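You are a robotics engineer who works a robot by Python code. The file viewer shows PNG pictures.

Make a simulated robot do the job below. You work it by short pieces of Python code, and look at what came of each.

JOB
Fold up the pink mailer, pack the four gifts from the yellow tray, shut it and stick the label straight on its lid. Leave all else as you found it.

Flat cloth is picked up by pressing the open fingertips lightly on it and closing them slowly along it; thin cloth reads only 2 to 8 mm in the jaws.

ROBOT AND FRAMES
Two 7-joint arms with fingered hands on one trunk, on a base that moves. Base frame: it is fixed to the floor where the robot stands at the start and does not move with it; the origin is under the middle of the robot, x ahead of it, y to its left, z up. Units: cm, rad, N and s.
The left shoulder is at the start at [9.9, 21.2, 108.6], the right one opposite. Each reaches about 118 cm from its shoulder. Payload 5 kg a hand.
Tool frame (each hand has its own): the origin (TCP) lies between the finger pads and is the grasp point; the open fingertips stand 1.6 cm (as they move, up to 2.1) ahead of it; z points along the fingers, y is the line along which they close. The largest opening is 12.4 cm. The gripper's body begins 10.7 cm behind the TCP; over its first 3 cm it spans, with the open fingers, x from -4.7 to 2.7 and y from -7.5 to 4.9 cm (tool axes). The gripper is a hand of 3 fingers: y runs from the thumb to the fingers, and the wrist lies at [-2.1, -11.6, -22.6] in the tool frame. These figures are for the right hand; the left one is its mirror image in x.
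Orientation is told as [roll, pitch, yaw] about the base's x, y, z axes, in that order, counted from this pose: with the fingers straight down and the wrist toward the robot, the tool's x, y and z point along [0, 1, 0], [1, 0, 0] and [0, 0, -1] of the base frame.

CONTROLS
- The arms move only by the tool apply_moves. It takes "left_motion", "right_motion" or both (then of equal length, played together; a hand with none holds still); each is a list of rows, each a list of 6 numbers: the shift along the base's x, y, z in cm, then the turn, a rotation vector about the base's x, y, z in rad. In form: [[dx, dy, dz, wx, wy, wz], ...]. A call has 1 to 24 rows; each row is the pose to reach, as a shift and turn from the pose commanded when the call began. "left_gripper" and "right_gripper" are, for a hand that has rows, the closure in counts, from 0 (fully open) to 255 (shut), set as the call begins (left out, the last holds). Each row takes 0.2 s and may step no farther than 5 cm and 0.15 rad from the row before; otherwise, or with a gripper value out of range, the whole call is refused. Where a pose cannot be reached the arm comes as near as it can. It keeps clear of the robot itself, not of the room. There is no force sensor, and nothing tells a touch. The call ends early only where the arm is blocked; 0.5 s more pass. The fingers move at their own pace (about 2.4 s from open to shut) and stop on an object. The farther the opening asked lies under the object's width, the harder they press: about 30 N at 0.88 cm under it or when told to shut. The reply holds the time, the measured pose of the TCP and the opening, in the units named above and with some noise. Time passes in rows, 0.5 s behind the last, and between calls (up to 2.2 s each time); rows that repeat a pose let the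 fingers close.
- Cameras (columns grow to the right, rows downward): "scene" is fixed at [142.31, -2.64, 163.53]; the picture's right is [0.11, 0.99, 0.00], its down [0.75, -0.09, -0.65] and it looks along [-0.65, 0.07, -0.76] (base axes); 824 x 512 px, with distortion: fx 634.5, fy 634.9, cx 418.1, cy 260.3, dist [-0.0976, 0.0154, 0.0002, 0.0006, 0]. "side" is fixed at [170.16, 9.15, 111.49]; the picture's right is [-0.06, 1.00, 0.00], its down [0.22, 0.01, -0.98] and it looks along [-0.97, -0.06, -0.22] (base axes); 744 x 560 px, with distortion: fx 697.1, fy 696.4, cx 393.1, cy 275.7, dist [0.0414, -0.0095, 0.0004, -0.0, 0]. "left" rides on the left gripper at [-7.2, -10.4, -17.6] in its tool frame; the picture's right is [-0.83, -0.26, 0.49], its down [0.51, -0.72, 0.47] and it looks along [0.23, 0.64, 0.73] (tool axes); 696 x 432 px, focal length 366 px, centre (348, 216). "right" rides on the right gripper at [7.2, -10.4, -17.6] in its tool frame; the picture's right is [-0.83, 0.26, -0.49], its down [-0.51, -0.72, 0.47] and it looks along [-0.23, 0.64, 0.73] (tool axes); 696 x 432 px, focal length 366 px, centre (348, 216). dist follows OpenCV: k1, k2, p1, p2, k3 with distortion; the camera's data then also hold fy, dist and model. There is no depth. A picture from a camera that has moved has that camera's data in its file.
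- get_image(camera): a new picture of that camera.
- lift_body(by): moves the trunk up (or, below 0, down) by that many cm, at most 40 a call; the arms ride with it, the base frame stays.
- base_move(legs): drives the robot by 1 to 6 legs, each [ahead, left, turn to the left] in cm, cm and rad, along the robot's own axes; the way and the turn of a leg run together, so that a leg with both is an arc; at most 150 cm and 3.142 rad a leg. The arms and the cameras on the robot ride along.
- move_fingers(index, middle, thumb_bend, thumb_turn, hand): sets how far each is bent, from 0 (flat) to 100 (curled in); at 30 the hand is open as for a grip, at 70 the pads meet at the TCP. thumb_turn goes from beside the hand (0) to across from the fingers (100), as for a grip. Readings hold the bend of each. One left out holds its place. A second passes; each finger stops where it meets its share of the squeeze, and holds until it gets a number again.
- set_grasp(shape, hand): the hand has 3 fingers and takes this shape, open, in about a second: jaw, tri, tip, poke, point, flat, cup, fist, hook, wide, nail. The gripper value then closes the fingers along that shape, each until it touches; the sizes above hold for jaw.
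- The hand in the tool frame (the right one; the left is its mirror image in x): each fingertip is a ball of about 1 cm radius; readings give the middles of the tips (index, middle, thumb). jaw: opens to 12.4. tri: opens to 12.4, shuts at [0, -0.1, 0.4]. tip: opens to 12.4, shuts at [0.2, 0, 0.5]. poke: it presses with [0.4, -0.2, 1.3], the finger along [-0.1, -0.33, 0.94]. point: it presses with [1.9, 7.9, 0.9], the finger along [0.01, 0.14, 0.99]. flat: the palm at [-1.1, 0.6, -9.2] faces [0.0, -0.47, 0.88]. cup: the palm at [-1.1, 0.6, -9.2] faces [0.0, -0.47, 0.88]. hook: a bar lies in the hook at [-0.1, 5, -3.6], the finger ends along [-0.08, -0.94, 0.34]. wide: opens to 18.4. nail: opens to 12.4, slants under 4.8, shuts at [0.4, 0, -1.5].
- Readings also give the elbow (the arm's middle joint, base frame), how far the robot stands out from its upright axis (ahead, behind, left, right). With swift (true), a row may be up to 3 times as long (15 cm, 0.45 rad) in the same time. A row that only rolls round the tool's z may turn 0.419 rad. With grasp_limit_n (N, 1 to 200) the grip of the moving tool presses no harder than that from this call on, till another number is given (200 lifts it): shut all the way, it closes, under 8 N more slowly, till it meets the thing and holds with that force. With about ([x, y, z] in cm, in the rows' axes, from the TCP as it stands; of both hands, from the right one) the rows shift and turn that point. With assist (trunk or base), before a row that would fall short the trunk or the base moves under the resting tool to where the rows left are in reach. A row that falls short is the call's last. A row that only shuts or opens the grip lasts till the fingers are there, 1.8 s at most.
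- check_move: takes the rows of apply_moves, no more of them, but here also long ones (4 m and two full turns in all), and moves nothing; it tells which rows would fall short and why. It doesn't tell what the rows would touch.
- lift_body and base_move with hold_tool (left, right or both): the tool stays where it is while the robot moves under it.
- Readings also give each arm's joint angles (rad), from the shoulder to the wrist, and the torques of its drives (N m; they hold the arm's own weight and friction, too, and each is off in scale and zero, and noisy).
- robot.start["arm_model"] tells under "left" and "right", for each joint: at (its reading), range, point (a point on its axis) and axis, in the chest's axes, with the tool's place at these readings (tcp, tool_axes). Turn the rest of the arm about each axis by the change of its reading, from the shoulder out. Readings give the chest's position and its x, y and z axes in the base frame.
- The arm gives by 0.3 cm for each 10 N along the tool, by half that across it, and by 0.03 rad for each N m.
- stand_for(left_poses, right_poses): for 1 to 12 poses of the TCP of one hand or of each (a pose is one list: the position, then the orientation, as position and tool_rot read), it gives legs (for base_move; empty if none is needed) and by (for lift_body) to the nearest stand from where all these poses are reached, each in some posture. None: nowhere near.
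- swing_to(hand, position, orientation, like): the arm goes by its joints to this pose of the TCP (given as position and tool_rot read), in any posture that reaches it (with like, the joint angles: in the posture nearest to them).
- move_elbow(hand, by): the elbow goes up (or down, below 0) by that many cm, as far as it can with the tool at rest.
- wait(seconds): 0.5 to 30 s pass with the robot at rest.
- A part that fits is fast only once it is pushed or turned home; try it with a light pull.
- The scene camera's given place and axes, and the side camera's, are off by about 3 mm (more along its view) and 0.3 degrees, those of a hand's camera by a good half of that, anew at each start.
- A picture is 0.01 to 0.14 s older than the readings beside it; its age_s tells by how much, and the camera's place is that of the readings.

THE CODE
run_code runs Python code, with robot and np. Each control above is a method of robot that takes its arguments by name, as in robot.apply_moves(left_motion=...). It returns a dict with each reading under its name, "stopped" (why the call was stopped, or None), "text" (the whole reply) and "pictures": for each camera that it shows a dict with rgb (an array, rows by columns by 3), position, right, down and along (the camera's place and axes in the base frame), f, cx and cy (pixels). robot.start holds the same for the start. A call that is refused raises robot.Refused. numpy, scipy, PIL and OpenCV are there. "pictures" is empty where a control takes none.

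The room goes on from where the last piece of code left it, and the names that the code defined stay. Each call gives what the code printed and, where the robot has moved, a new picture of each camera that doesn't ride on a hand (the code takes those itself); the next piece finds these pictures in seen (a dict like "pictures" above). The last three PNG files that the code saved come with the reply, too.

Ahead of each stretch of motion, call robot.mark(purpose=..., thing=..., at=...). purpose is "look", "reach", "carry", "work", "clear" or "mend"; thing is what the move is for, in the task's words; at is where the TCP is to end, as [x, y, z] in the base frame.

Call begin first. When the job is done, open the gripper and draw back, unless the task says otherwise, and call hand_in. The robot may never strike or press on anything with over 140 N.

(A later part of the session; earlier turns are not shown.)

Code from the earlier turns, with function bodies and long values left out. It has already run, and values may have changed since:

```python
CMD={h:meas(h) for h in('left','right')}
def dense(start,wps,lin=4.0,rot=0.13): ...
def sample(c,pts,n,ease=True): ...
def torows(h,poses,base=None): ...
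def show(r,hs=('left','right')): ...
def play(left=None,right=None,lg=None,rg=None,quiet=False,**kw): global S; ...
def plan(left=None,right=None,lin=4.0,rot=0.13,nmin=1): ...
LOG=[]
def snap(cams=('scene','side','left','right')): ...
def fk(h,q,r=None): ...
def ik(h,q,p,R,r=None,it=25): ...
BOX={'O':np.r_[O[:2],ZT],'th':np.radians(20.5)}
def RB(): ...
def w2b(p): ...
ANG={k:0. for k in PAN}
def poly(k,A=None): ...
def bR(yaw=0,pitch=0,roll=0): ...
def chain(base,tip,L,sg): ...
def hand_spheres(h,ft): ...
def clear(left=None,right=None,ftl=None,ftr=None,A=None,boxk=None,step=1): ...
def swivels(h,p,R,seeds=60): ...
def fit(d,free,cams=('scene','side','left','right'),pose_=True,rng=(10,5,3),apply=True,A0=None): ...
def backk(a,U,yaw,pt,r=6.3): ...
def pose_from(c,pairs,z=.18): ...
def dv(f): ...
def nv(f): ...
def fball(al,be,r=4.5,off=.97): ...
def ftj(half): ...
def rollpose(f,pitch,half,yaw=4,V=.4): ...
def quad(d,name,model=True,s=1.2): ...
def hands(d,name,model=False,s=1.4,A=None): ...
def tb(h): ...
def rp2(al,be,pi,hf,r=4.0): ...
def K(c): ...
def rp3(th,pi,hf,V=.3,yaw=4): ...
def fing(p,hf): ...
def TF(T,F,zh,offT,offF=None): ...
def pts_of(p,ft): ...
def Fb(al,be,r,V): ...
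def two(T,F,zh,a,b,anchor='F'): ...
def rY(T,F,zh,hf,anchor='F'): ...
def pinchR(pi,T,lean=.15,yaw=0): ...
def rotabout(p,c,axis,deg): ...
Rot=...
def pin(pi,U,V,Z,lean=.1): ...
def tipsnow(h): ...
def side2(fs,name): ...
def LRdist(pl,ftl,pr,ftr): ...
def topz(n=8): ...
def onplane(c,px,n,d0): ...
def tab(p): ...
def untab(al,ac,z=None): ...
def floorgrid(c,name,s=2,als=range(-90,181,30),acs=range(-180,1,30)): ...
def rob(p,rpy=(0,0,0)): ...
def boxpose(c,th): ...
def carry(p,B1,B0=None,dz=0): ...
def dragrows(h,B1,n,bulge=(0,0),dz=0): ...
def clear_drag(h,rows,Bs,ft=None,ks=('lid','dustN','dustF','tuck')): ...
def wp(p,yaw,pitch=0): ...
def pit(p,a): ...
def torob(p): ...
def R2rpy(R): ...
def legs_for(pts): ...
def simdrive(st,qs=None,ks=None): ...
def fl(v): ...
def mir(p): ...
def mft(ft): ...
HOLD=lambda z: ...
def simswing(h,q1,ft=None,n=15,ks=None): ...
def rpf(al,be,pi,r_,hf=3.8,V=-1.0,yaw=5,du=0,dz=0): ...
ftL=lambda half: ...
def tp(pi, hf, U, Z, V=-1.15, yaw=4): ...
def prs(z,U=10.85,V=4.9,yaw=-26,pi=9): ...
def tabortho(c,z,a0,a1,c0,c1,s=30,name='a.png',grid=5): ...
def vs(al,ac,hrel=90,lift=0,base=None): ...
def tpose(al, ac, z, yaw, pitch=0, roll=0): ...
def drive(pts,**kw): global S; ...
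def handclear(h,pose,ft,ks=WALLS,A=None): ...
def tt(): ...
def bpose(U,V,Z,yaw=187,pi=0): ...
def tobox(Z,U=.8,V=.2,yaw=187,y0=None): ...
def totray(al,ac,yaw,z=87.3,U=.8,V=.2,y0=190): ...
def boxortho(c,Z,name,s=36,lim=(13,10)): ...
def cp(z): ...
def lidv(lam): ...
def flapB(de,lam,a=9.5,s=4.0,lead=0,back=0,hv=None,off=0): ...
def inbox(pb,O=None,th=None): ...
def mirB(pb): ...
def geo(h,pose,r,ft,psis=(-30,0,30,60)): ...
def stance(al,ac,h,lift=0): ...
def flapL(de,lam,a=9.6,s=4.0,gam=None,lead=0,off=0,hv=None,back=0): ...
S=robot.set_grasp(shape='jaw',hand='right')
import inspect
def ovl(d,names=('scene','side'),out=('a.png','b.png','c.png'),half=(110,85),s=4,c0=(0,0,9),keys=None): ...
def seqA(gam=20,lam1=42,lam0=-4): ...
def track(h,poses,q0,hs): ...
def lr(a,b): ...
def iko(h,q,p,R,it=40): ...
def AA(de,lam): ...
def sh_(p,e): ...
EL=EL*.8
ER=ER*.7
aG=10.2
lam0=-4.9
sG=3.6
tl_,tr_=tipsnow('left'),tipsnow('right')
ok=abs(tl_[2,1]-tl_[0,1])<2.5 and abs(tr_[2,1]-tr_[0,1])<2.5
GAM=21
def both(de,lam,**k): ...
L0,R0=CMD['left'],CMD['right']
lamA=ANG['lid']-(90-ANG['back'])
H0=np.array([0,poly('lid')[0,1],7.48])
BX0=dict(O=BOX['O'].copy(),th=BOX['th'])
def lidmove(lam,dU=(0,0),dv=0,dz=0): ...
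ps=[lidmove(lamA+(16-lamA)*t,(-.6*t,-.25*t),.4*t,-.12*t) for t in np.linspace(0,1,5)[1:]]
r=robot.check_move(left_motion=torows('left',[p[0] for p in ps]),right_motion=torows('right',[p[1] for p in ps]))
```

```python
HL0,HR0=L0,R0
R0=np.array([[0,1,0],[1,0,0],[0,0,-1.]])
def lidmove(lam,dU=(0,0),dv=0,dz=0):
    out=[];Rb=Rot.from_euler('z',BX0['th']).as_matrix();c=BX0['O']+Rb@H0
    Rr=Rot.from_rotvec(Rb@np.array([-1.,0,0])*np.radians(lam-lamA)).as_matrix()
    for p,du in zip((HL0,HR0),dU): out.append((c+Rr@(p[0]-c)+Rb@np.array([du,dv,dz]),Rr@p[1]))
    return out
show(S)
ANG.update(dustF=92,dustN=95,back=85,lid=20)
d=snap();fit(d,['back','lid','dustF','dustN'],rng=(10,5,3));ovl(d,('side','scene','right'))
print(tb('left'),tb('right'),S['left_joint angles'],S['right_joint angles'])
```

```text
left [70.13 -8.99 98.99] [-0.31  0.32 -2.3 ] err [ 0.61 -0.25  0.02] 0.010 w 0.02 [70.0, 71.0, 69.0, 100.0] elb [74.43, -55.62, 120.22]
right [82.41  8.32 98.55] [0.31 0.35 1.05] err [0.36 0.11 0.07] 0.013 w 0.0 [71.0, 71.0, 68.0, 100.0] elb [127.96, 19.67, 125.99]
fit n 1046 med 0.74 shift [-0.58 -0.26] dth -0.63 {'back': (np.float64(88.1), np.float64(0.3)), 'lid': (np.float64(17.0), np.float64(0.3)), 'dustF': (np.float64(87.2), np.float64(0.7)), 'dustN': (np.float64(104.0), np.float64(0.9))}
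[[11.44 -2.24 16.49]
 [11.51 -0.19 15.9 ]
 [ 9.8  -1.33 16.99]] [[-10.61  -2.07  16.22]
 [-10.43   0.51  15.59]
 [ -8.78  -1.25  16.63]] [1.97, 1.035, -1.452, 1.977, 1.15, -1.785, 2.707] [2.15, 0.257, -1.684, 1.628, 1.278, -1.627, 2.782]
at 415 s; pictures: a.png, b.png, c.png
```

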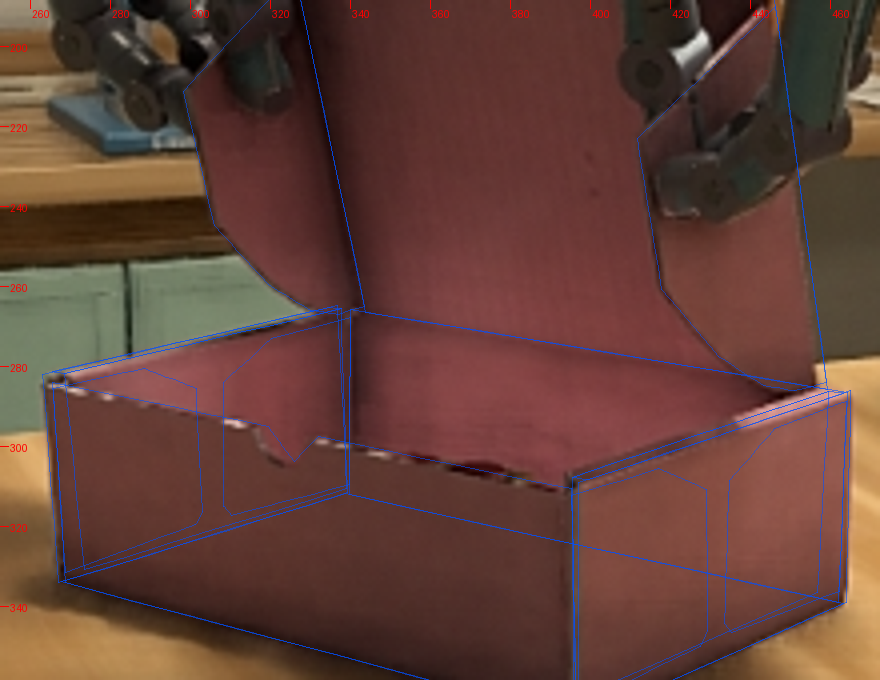

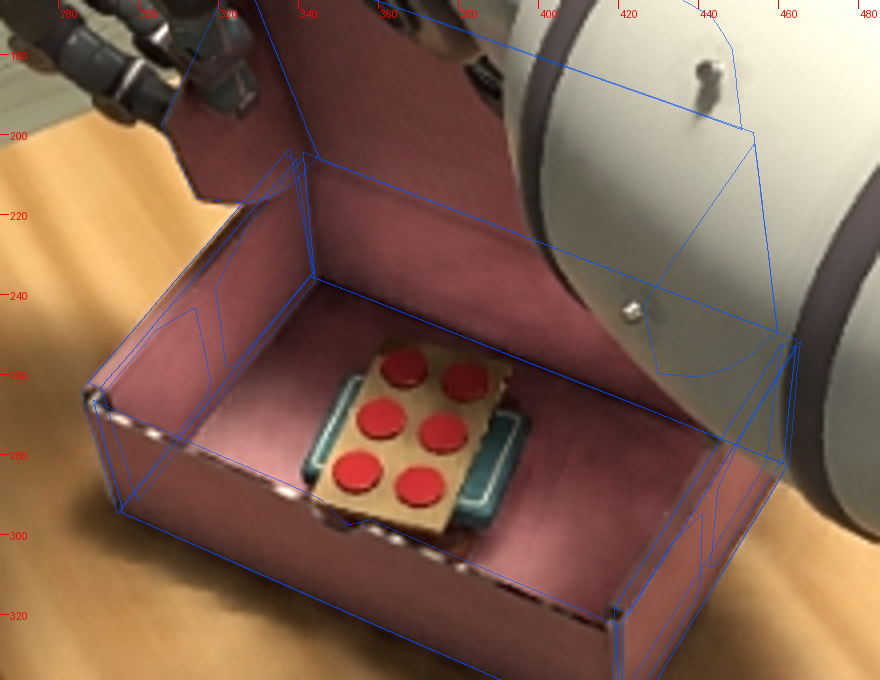

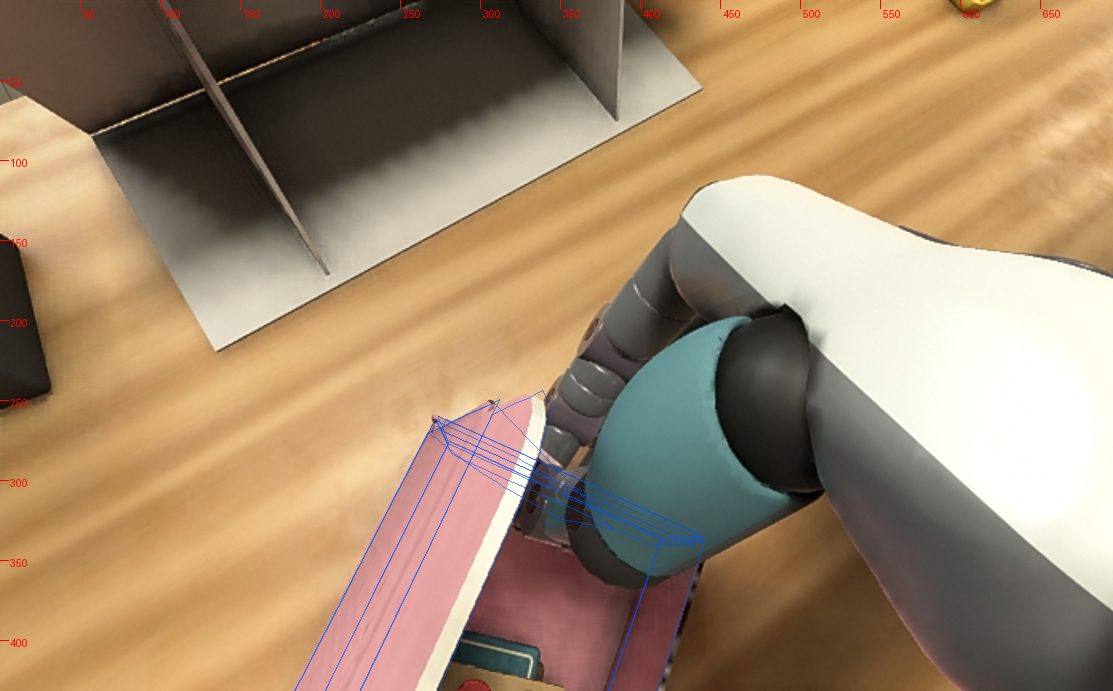

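```python
HL0,HR0=CMD['left'],CMD['right'];lamA=ANG['lid']-(90-ANG['back']);print(lamA)
H0=np.array([0,poly('lid')[0,1],7.48]);BX0=dict(O=BOX['O'].copy(),th=BOX['th']);print(H0)
def lidmove(lam,dd=(0,0),dv=0,dz=0):
    out=[];Rb=Rot.from_euler('z',BX0['th']).as_matrix();c=BX0['O']+Rb@H0;e,n=lidv(lamA)
    Rr=Rot.from_rotvec(Rb@np.array([-1.,0,0])*np.radians(lam-lamA)).as_matrix()
    for p,de,sg in zip((HL0,HR0),dd,(1,-1)):
        cf=c+Rb@np.array([10.55*sg,0,0]);Rf=Rot.from_rotvec(Rb@e*sg*np.radians(de)).as_matrix();p=(cf+Rf@(p[0]-cf),Rf@p[1])
        out.append((c+Rr@(p[0]-c)+Rb@np.array([0,dv,dz]),Rr@p[1]))
    return out
print([w2b(p[0]).round(2) for p in lidmove(lamA)],[w2b(p[0]).round(2) for p in lidmove(lamA,(8,-3))])
full=[lidmove(18,(4,-1.5)),lidmove(21,(8,-3))]+[lidmove(l,(8,-3)) for l in (26,32,38,44)]
r=robot.check_move(left_motion=torows('left',[p[0] for p in full]),right_motion=torows('right',[p[1] for p in full]));print(r['text'][:500])
clear([p[0] for p in full],[p[1] for p in full])
```

```text
15.064465798924289
[ 0.   -7.65  7.48]
[array([11.2 , -2.03, 16.87]), array([-9.87, -1.25, 16.38])] [array([10.78, -1.97, 16.85]), array([-10.08,  -1.22,  16.38])]
every row is in reach
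left fingertips at the last pose, as now bent (base frame): [[72.6, -10.6, 95.1], [74.0, -11.3, 93.6], [74.3, -9.7, 95.3]]
right fingertips at the last pose, as now bent (base frame): [[84.8, 7.3, 94.2], [86.1, 6.2, 92.7], [84.5, 5.3, 94.3]]
left q [ 1.28  1.03 -0.94  2.27  0.42 -1.82  2.94] elbow [ 78.78 -60.68 104.61]
right q [ 1.79  0.37 -1.54  1.98  0.48 -1.72  2.94] elbow [133.98  21.16 110.02]
{'L-R': (3.4, 'wrist', 'wrist', 1)}
at 415 s; pictures: scene, side
```

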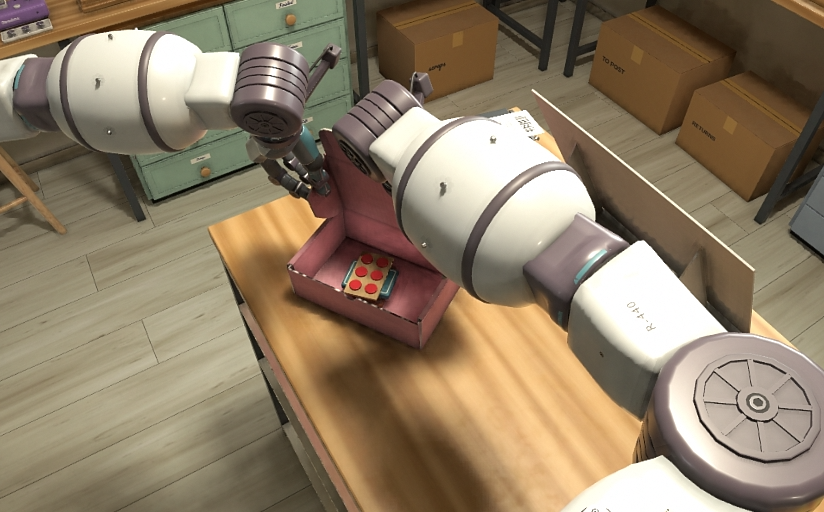

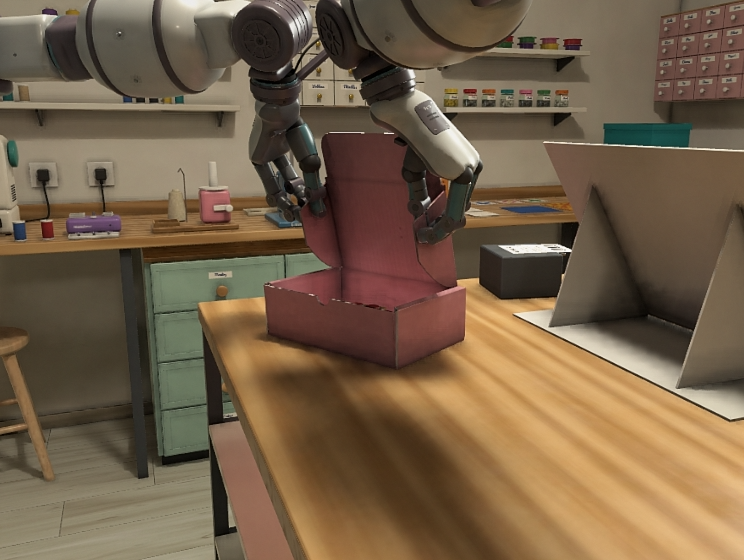

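```python
ps=[lidmove(17,(4,-1)),lidmove(20,(8,-2)),lidmove(22,(8,-2))]
play([p[0] for p in ps],[p[1] for p in ps])
ANG.update(dustF=93,dustN=101,lid=24)
d=snap();fit(d,['back','lid','dustF','dustN'],rng=(8,5,3));ovl(d,('side','scene','left'))
print(tb('left'),tb('right'),S['left_joint angles'],S['right_joint angles'])
```

```text
left [71.34 -9.29 98.24] [-0.44  0.35 -2.21] err [ 0.63 -0.25  0.04] 0.011 w 0.02 [70.0, 71.0, 69.0, 100.0] elb [74.13, -56.16, 119.4]
right [83.26  7.8  97.79] [0.43 0.32 1.13] err [0.27 0.07 0.15] 0.008 w 0.0 [71.0, 71.0, 69.0, 100.0] elb [129.28, 20.71, 125.84]
fit n 910 med 0.68 shift [-0.05  0.01] dth 0.02 {'back': (np.float64(89.5), np.float64(0.3)), 'lid': (np.float64(21.7), np.float64(0.3)), 'dustF': (np.float64(94.7), np.float64(0.7)), 'dustN': (np.float64(103.1), np.float64(1.0))}
[[11.15 -1.07 15.83]
 [10.94  0.88 14.99]
 [ 9.42 -0.32 16.3 ]] [[-10.62  -0.84  15.38]
 [-10.44   1.37  14.65]
 [ -8.91  -0.09  15.9 ]] [1.925, 1.049, -1.447, 2.066, 1.061, -1.773, 2.934] [2.149, 0.295, -1.723, 1.745, 1.152, -1.574, 2.864]
at 416 s; pictures: scene, side, a.png, b.png, c.png
```

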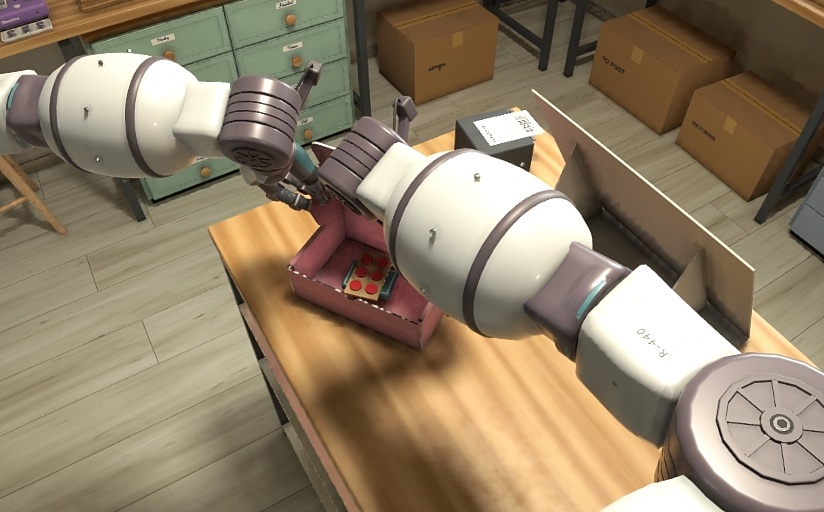

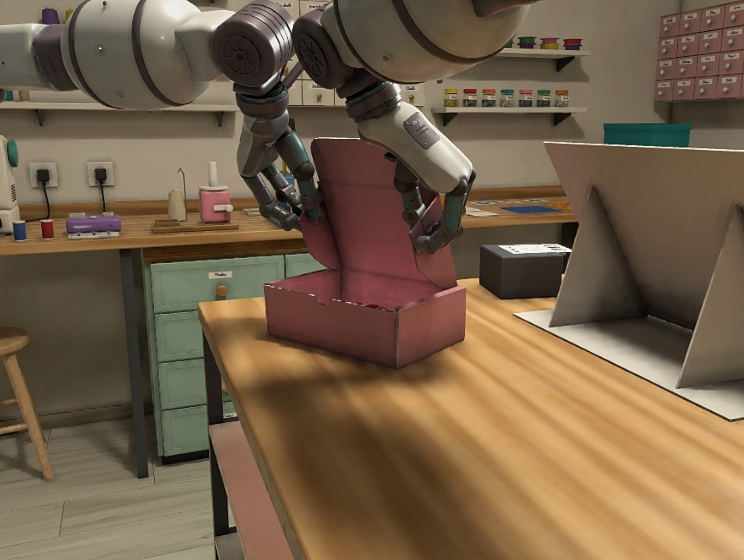

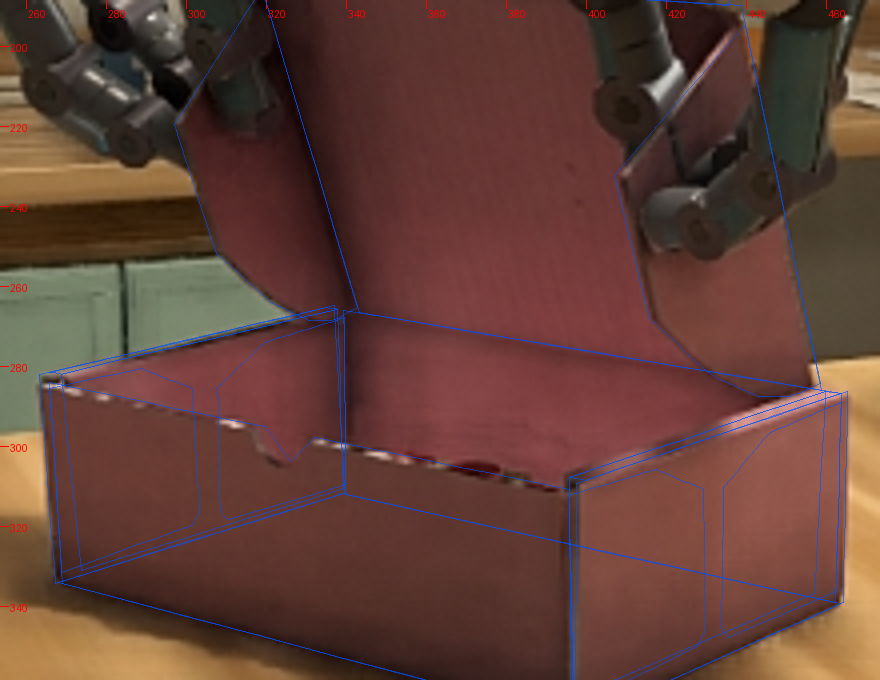

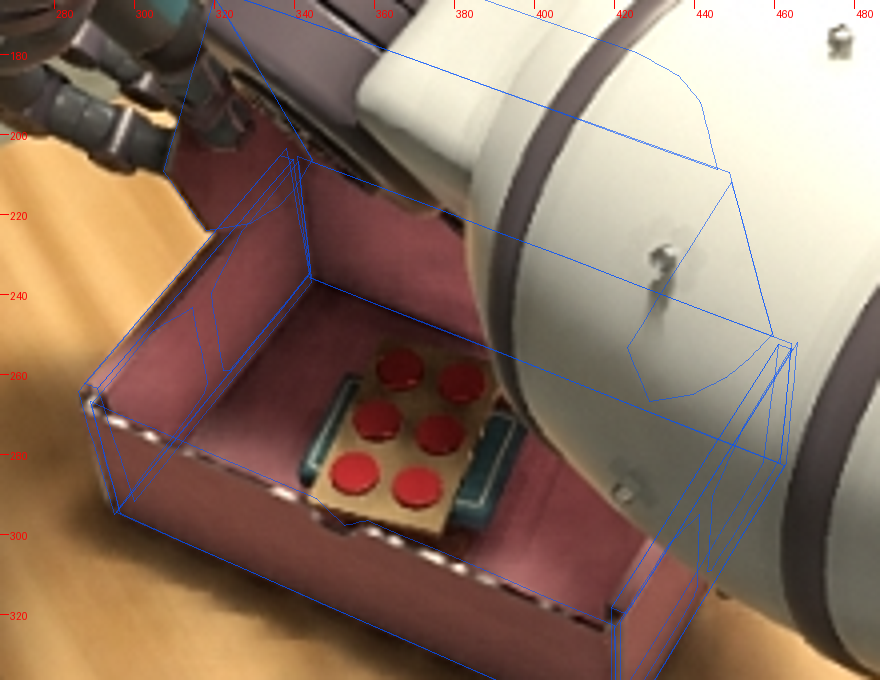

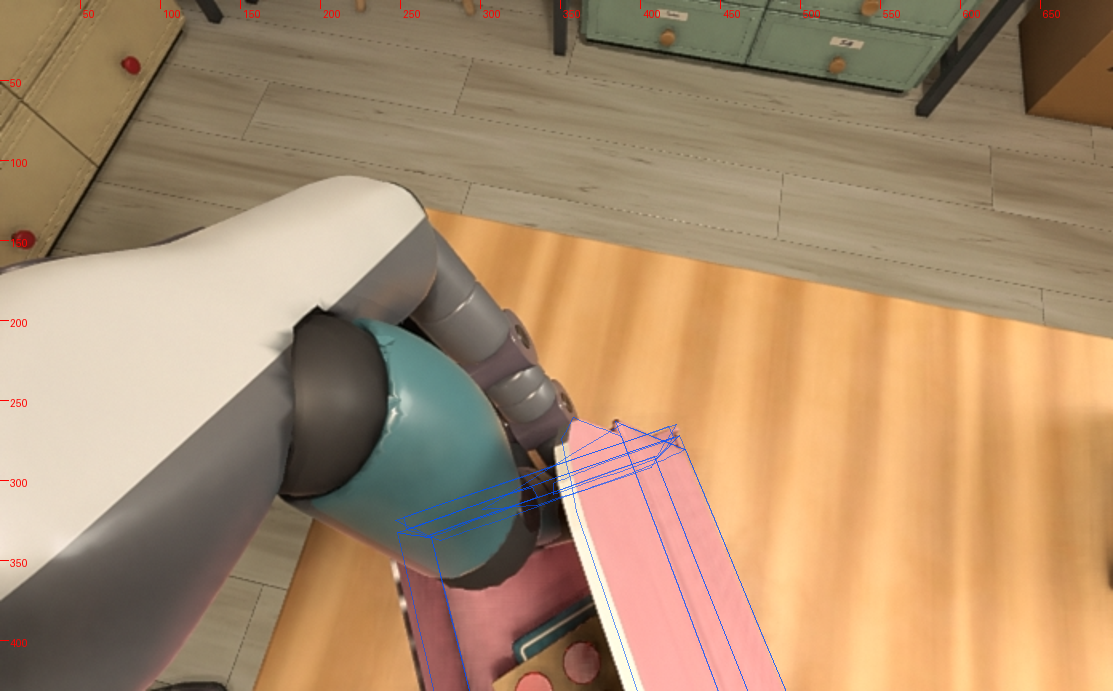

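```python
ps=[lidmove(l,(8,-2),dv=.2*min(1,(l-22)/10)) for l in (26,30,34,38,42,46.5)]
r=robot.check_move(left_motion=torows('left',[p[0] for p in ps]),right_motion=torows('right',[p[1] for p in ps]));print(r['text'][:100])
if r['text'].startswith('every row'):
    play([p[0] for p in ps],[p[1] for p in ps])
    ANG.update(lid=46)
    d=snap();fit(d,['back','lid','dustF','dustN'],rng=(8,5,3));ovl(d,('side','scene','right'))
    print(tb('left'),tb('right'),S['left_joint angles'],S['right_joint angles'])
```

```text
every row is in reach
left fingertips at the last pose, as now bent (base frame): [[72.9, -10.9, 94.
left [ 73.9  -10.97  94.84] [-0.88  0.3  -2.36] err [ 0.58 -0.14  0.23] 0.015 w 0.02 [70.0, 71.0, 69.0, 100.0] elb [78.42, -60.95, 105.12]
right [85.53  6.21 93.98] [0.86 0.23 1.24] err [0.17 0.1  0.16] 0.011 w 0.0 [71.0, 71.0, 69.0, 100.0] elb [134.05, 21.4, 110.22]
fit n 806 med 0.89 shift [ 0.17 -0.02] dth 0.28 {'back': (np.float64(89.4), np.float64(0.2)), 'lid': (np.float64(46.7), np.float64(0.3)), 'dustF': (np.float64(95.8), np.float64(0.7)), 'dustN': (np.float64(99.4), np.float64(2.0))}
[[10.94  1.9  12.8 ]
 [10.77  3.39 11.19]
 [ 9.21  2.78 12.91]] [[-10.8    1.96  11.88]
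 [-10.55   3.65  10.36]
 [ -9.03   2.82  12.1 ]] [1.299, 1.044, -1.016, 2.307, 0.36, -1.82, 3.002] [1.789, 0.377, -1.583, 1.995, 0.431, -1.726, 3.009]
at 418 s; pictures: scene, side, a.png, b.png, c.png
```

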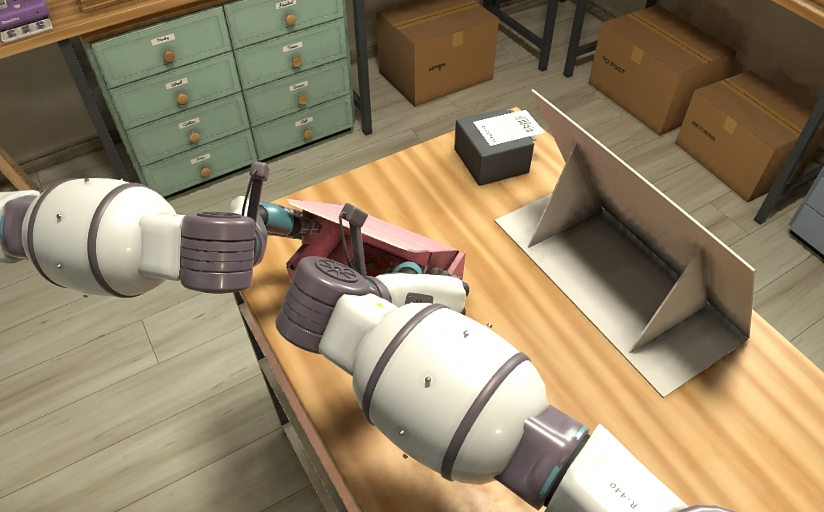

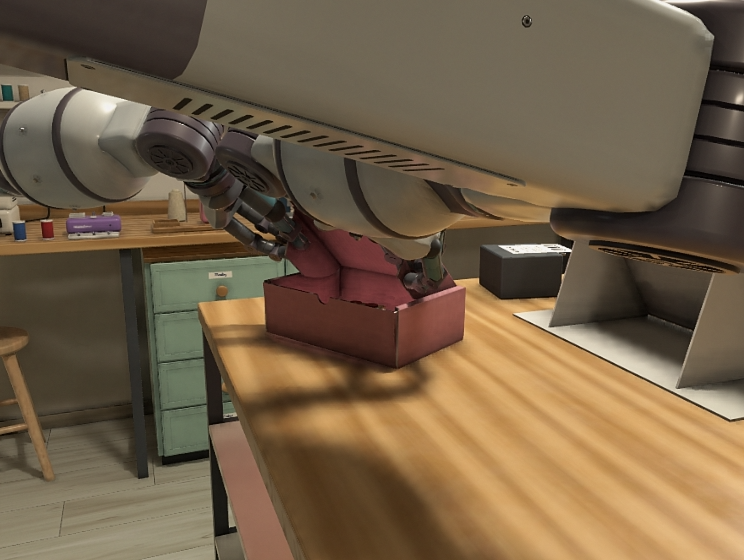

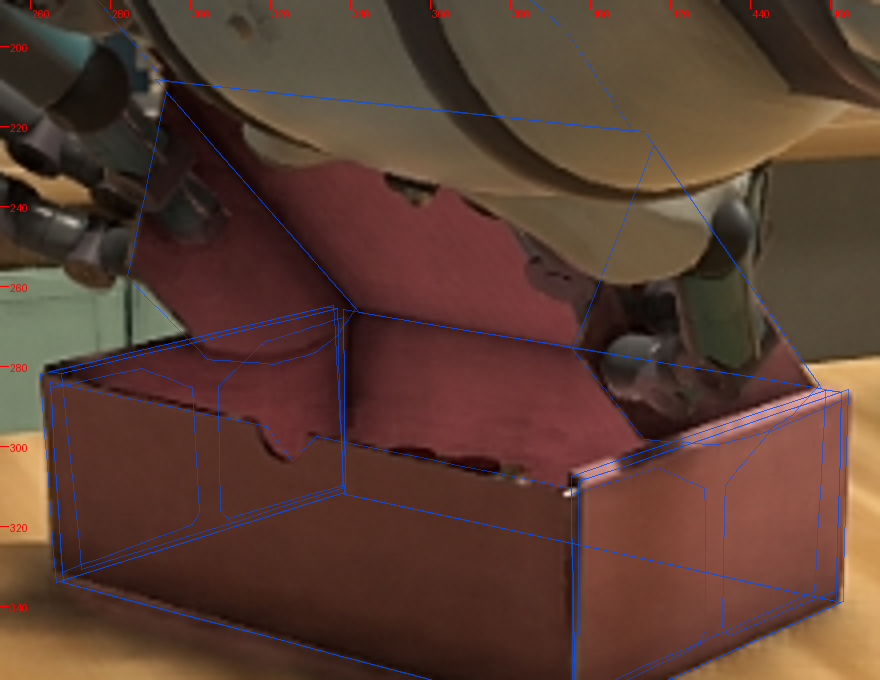

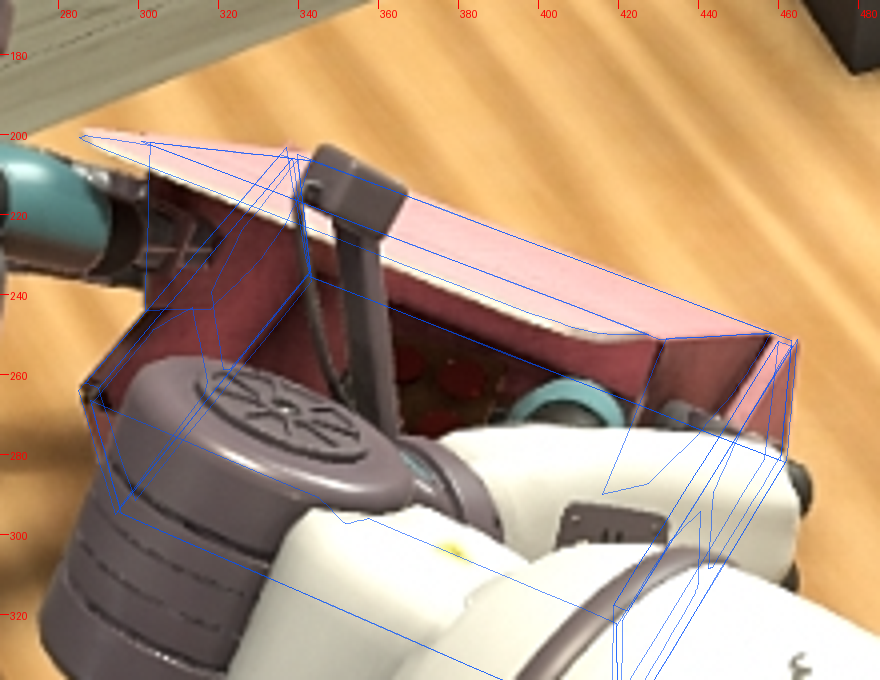

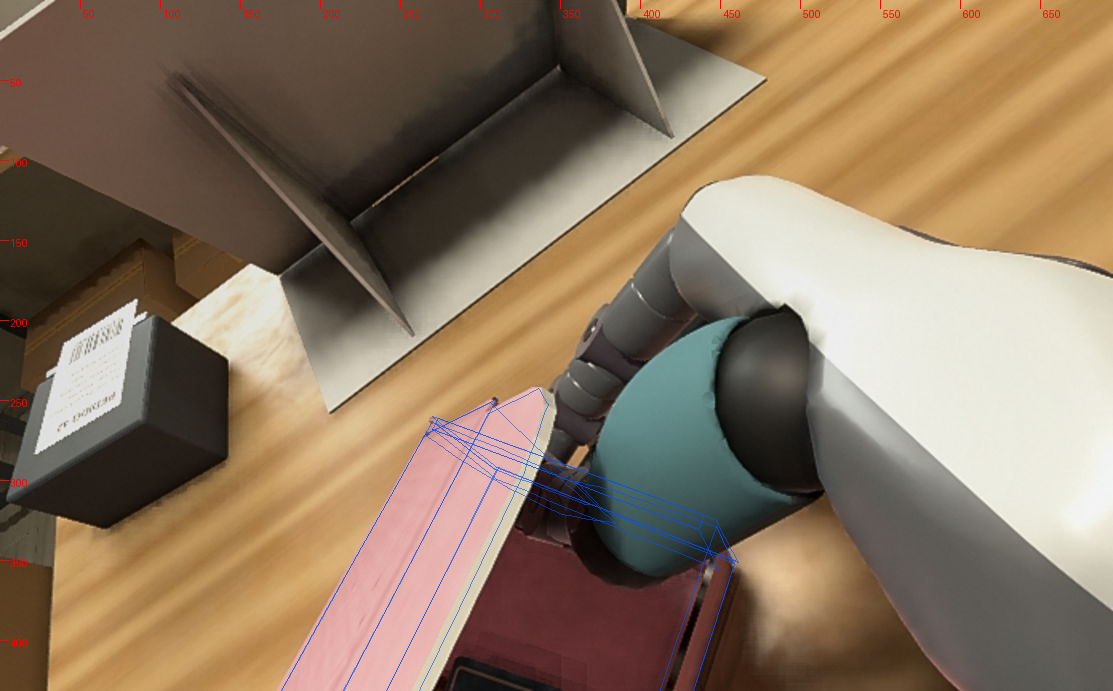

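```python
seen_=set()
for i,dd in enumerate(LOG):
    s_=dd.get('S')
    if not s_: continue
    for h in('left','right'):
        k=(h,tuple(np.round(np.array(s_[h+'_bend'])/6)))
        if k not in seen_:
            seen_.add(k);b=s_[h+'_bend']
            if abs(b[0]-b[1])>15 or b[0]<29: print(i,h,b,np.round(s_[h+'_fingertips'],1).tolist(),s_[h+'_gripper_width'])
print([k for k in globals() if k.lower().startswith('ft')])
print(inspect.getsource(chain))
print(S.keys())
```

```text
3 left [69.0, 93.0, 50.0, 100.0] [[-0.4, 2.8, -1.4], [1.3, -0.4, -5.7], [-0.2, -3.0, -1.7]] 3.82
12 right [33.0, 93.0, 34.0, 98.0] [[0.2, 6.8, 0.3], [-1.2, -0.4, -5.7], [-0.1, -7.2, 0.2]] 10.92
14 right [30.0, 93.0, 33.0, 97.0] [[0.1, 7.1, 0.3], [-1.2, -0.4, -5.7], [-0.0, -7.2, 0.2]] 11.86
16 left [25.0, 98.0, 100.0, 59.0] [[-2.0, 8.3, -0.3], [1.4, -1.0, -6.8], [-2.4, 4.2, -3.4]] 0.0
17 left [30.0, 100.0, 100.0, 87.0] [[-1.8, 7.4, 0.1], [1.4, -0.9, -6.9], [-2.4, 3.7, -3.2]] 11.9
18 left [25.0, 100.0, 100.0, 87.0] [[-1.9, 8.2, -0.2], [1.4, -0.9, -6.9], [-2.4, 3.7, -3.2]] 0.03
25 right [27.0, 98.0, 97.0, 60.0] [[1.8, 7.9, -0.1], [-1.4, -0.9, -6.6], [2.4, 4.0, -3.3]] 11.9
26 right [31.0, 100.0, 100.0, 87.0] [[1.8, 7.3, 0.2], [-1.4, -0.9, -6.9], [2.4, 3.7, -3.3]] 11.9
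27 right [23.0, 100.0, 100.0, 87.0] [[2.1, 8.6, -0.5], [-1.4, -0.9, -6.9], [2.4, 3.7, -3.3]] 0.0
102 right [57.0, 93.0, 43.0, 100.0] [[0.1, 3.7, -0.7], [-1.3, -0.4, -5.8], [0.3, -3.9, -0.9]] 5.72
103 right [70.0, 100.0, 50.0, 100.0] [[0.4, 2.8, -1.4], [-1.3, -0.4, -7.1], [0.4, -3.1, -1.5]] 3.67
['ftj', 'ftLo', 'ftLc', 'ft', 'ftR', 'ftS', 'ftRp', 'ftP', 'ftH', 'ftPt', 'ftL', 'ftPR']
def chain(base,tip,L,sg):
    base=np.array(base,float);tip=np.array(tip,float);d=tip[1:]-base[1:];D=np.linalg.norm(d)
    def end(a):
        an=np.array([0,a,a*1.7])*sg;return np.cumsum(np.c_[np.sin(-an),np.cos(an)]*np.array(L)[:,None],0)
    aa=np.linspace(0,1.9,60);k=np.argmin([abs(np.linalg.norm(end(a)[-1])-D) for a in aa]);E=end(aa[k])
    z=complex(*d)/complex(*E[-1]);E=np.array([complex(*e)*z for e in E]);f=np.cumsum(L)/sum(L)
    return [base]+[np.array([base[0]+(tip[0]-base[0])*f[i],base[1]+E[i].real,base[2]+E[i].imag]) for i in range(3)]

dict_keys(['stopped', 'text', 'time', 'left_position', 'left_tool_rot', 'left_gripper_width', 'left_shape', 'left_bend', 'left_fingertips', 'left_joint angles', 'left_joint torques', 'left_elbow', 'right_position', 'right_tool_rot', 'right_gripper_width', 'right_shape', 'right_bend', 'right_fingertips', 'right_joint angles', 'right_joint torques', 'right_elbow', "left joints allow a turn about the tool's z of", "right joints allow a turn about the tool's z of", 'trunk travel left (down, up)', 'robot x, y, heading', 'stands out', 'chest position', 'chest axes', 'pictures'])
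at 418 s; pictures: none, as the robot has not moved
```

```python
Uv=np.array([1.,0,0])
def clampL(U=10.3,Z=3.7,tilt=58,V=0,skew=0,zt=-.7):
    t=np.radians(tilt);z=np.array([-np.sin(t),0,-np.cos(t)]);y=np.array([0,-1.,0]);R=np.c_[np.cross(y,z),y,z]
    R=R@Rot.from_euler('x',skew,degrees=True).as_matrix()
    return np.array([U,V,Z])-R@np.array([0,0,zt]),R
def tuckR(rho,beta=55):
    t,m=lidv(rho);b=np.radians(beta);z=np.cos(b)*Uv+np.sin(b)*m;y=np.sin(b)*Uv-np.cos(b)*m;return np.c_[np.cross(y,z),y,z]
FT2=[[.9,7.1,.4],[-1.6,7.2,.5],[5.5,0,-6]]
def tuckpose(lam,tau,r,rho,k=0,Uc=2.5,hv=-7.5,off=0,beta=55,ft=None):
    e,n=lidv(lam);t,m=lidv(lam+tau);c=np.array([Uc,hv,7.48])+14.4*e+r*t-(.97+off)*m;R=tuckR(rho,beta)
    return c-R@np.array((ft or FT2)[k]),R
def wft(half): 
    z=.4-(max(half-7.1,0))*.75;return [[-.9,half,z],[1.6,half,z+.1],[0,-half,z]]
cl=inbox(clampL());pre=inbox(clampL(U=16,Z=7.2))
for p in (cl,pre):
    sw=swivels('left',*p,seeds=30);print([(round(a,2),b.round(1).tolist(),c.round(0).tolist()) for a,b,c in sw[:3]])
print(handclear('left',cl,wft(8.65),ks=['front','back','outF','brF','lid','dustF']))
hs=hand_spheres('left',wft(8.65));Pw=w2b(hs[:,:3]@cl[1].T+cl[0]);print((Pw[:,2]-hs[:,3]).min())
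for a in((46,0,6.1,95),(54,63,5.3,117),(70,104,5.0,135)):
    p=inbox(tuckpose(*a));sw=swivels('right',*p,seeds=30);print(a,[(round(a,2),b.round(1).tolist(),c.round(0).tolist()) for a,b,c in sw[:3]])
```

```text
[(np.float64(0.65), [1.0, 1.3, -0.9, 1.9, 1.6, -0.2, 0.8], [57.0, 44.0, 27.0]), (np.float64(0.65), [0.5, 0.9, -0.2, 1.9, 1.4, -0.6, 0.7], [51.0, 50.0, 12.0]), (np.float64(0.65), [1.6, 1.3, -1.7, 1.9, 0.9, 0.0, 1.6], [57.0, 40.0, 34.0])]
[(np.float64(0.66), [0.8, 1.4, -0.7, 1.9, 2.1, -0.2, 0.3], [59.0, 47.0, 31.0]), (np.float64(0.66), [0.7, 1.3, -0.5, 1.9, 1.9, -0.3, 0.4], [59.0, 48.0, 28.0]), (np.float64(0.66), [0.5, 1.2, -0.3, 1.9, 1.7, -0.4, 0.6], [58.0, 50.0, 23.0])]
[('outF', (-0.4, 'index')), ('front', (0.0, 'thumb')), ('back', (-0.0, 'index')), ('brF', (0.4, 'index')), ('lid', (1.1, 'index')), ('dustF', (1.3, 'index'))]
1.3232510737409764
(46, 0, 6.1, 95) [(np.float64(0.8), [1.5, 0.4, -1.0, 1.6, -1.1, 1.0, 2.1], [-51.0, 39.0, 19.0]), (np.float64(0.79), [1.6, 0.4, -1.0, 1.6, 2.1, -1.0, -1.1], [-51.0, 39.0, 20.0]), (np.float64(0.71), [1.4, 0.3, -0.8, 1.6, 1.9, -1.2, -1.0], [-47.0, 40.0, 14.0])]
(54, 63, 5.3, 117) [(np.float64(0.81), [1.3, 0.4, -0.9, 1.7, -1.3, 0.9, 1.7], [-50.0, 45.0, 11.0]), (np.float64(0.81), [1.3, 0.5, -1.0, 1.7, -1.3, 0.9, 1.7], [-52.0, 45.0, 13.0]), (np.float64(0.81), [1.3, 0.4, -0.9, 1.7, -1.3, 1.0, 1.7], [-50.0, 45.0, 11.0])]
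(70, 104, 5.0, 135) [(np.float64(0.87), [1.3, 0.5, -1.1, 1.6, -1.1, 0.7, 1.2], [-53.0, 46.0, 13.0]), (np.float64(0.87), [1.8, 0.6, -1.7, 1.6, -0.3, 0.4, 0.6], [-57.0, 40.0, 27.0]), (np.float64(0.82), [1.8, 0.6, -1.7, 1.6, -0.1, 0.4, 0.5], [-57.0, 40.0, 29.0])]
at 418 s; pictures: none, as the robot has not moved
```

```python
e_,n_=lidv(46.5);Rb=RB()
def mv(p,v,de=0,sg=1):
    Rf=Rot.from_rotvec(Rb@e_*sg*np.radians(de)).as_matrix();return (p[0]+Rb@np.array(v,float),Rf@p[1])
def jpath(h,qa,qb,n):
    return [fk(h,qa+(qb-qa)*t)[:2] for t in np.linspace(0,1,n+1)[1:]]
def ikto(h,q,pa,pbs):
    for pb in pbs:
        for pp in sample(*dense(pa,[pb]),5): q,e=ik(h,q,*pp)
        pa=pb
    return q,e
lw=[mv(CMD['left'],2.5*e_+.3*n_,-4,1),mv(CMD['left'],5*e_+.7*n_+[.3,0,0],-10,1),mv(CMD['left'],5.5*e_+1*n_+[7,0,0],-28,1)]
rw=[mv(CMD['right'],2.5*e_+.0*n_,-4,-1),mv(CMD['right'],5*e_+.3*n_-[.3,0,0],-10,-1),mv(CMD['right'],5.5*e_+.5*n_-[7,0,0],-28,-1)]
preL=inbox(clampL(U=17,Z=8.2))
midR=inbox((np.array([-19.,2,25]),RB().T@bR(180,0)@np.eye(3))) 
Rn=np.array([[1,0,0],[0,-1,0],[0,0,-1.]]) # natural: thumb toward the robot
midR=inbox((np.array([-18.,4,24]),Rot.from_euler('y',-25,degrees=True).as_matrix()@Rn))
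preR=inbox(tuckpose(46,0,6.1,95,off=3.5))
print(w2b(preR[0]),(Rb.T@midR[1]).round(2))
pl=plan(left=lw+[preL],right=rw+[midR],lin=3.5,rot=.14);print(len(pl['left']))
clear(pl['left'],pl['right'],ftL(2.9),ftj(2.9),boxk=['lid','tuck','dustF','dustN','front','outF','outN'])
r=robot.check_move(left_motion=torows('left',pl['left'][:24]),right_motion=torows('right',pl['right'][:24]));print(r['text'][:600])
for h,ft_ in(('left',ftL(2.9)),('right',ftj(2.9))):
    for i in range(0,len(pl[h]),1): print(h[0],i,w2b(pl[h][i][0]).round(1),handclear(h,pl[h][i],ft_,ks=['lid','tuck','dustF','dustN','front','outF','outN'])[:2])
```

```text
[-3.55  2.92 21.28] [[ 0.91  0.    0.42]
 [ 0.   -1.    0.  ]
 [ 0.42  0.   -0.91]]
12
left q [ 2.11  1.43 -2.12  1.86  0.18  0.14  2.39] elbow [ 80.63 -73.93 121.18]
right q [ 2.3   0.72 -1.8   1.92  1.3  -0.77  1.28] elbow [149.41  26.15 130.77]
{'l:table': (5.2, 'middle', 11), 'l:lid': (2.6, 'thumb', 0), 'l:tuck': (2.2, 'thumb', 0), 'l:dustF': (2.0, 'index', 0), 'l:front': (4.7, 'thumb', 8), 'l:outF': (2.7, 'index', 11), 'r:lid': (2.6, 'index', 0), 'r:tuck': (2.9, 'thumb', 0), 'r:dustN': (1.5, 'index', 0), 'r:front': (4.4, 'middle', 0), 'r:outN': (3.4, 'middle', 0), 'L-R': (4.0, 'wrist', 'wrist', 0)}
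every row is in reach
left fingertips at the last pose, as now bent (base frame): [[68.9, -13.5, 90.3], [68.1, -14.5, 88.5], [70.0, -15.0, 89.8]]
right fingertips at the last pose, as now bent (base frame): [[90.0, 11.8, 105.9], [91.4, 13.4, 104.9], [91.8, 11.2, 105.8]]
l 0 [10.8  4.9 14.5] [('dustF', (1.9, 'index')), ('tuck', (2.1, 'thumb'))]
l 1 [12.3  6.5 15.5] [('dustF', (2.8, 'thumb')), ('tuck', (3.0, 'thumb'))]
l 2 [15.1  6.7 15.5] [('dustF', (3.6, 'thumb')), ('tuck', (4.1, 'thumb'))]
l 3 [17.7  6.8 15.5] [('dustF', (5.4, 'thumb')), ('tuck', (6.0, 'thumb'))]
l 4 [17.5  6.  14.5] [('dustF', (4.9, 'thumb')), ('lid', (6.1, 'thumb'))]
l 5 [17.3  5.1 13.6] [('dustF', (4.6, 'thumb')), ('outF', (5.5, 'thumb'))]
l 6 [17.2  4.3 12.6] [('dustF', (4.4, 'thumb')), ('outF', (4.7, 'thumb'))]
l 7 [17.   3.4 11.7] [('outF', (4.1, 'thumb')), ('dustF', (4.3, 'thumb'))]
l 8 [16.9  2.6 10.7] [('outF', (3.5, 'thumb')), ('dustF', (4.5, 'thumb'))]
l 9 [16.7  1.7  9.7] [('outF', (3.1, 'thumb')), ('dustF', (4.7, 'thumb'))]
l 10 [16.6  0.9  8.8] [('outF', (3.0, 'thumb')), ('dustF', (4.6, 'index'))]
l 11 [16.4 -0.   7.8] [('outF', (2.6, 'index')), ('dustF', (4.1, 'index'))]
r 0 [-10.2   5.1  13.8] [('dustN', (1.4, 'index')), ('lid', (2.5, 'index'))]
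r 1 [-11.4   6.6  15. ] [('dustN', (2.6, 'index')), ('lid', (3.2, 'index'))]
r 2 [-14.1   6.8  15.1] [('dustN', (3.4, 'thumb')), ('tuck', (4.4, 'thumb'))]
r 3 [-16.8   7.   15.1] [('dustN', (5.2, 'thumb')), ('tuck', (6.0, 'thumb'))]
r 4 [-17.2   6.7  16.1] [('dustN', (5.8, 'thumb')), ('tuck', (5.9, 'thumb'))]
r 5 [-17.3   6.3  17.3] [('tuck', (5.6, 'thumb')), ('lid', (6.1, 'thumb'))]
r 6 [-17.4   5.9  18.4] [('tuck', (5.4, 'thumb')), ('lid', (6.2, 'thumb'))]
r 7 [-17.5   5.6  19.5] [('tuck', (5.3, 'thumb')), ('lid', (6.5, 'thumb'))]
r 8 [-17.7   5.2  20.6] [('tuck', (5.5, 'thumb')), ('lid', (6.9, 'index'))]
r 9 [-17.8   4.8  21.8] [('tuck', (5.9, 'thumb')), ('lid', (7.2, 'index'))]
r 10 [-17.9   4.4  22.9] [('tuck', (6.4, 'thumb')), ('lid', (7.6, 'index'))]
r 11 [-18.   4.  24.] [('tuck', (7.2, 'thumb')), ('lid', (8.2, 'index'))]
at 418 s; pictures: scene, side
```

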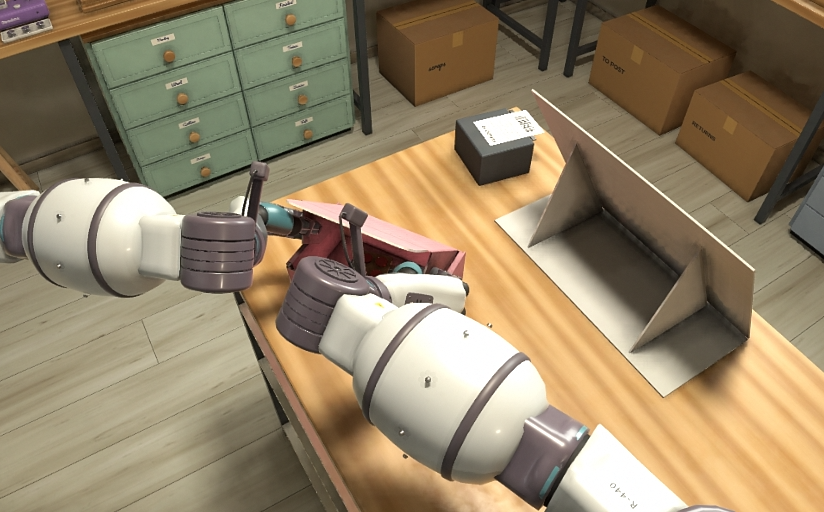

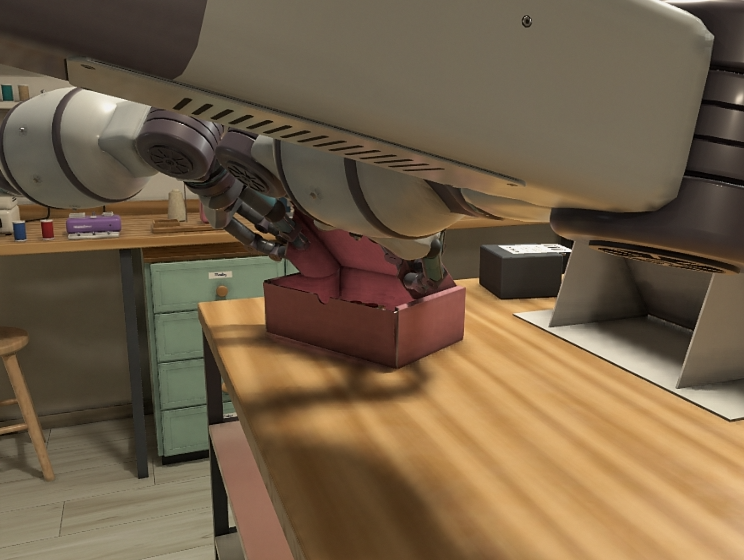

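```python
robot.mark(purpose='clear',thing='dust flaps of the pink mailer',at=rw[-1][0].tolist())
play([CMD['left']],[CMD['right']],lg=190,rg=190)
print(tb('left'),tb('right'))
d=snap();fit(d,['back','lid','dustF','dustN'],rng=(8,5,3));ovl(d,('side','scene','left'))
```

```text
left [ 73.93 -10.98  94.8 ] [-0.89  0.31 -2.37] err [ 0.61 -0.15  0.19] 0.007 w 3.34 [59.0, 60.0, 59.0, 100.0] elb [78.54, -61.24, 105.2]
right [85.49  6.25 93.66] [0.86 0.24 1.24] err [ 0.13  0.14 -0.16] 0.007 w 3.15 [59.0, 59.0, 59.0, 100.0] elb [134.43, 21.3, 109.91]
[[12.88  1.33 12.28]
 [12.51  3.05 10.5 ]
 [ 7.83  3.16 13.41]] [[-12.54   1.13  11.24]
 [-12.53   2.83   9.49]
 [ -7.67   3.25  12.01]]
fit n 671 med 0.79 shift [ 0.1  -0.11] dth 0.16 {'back': (np.float64(92.5), np.float64(0.3)), 'lid': (np.float64(42.8), np.float64(0.3)), 'dustF': (np.float64(83.8), np.float64(0.5)), 'dustN': (np.float64(100.0), np.float64(0.6))}
at 420 s; pictures: scene, side, a.png, b.png, c.png
```

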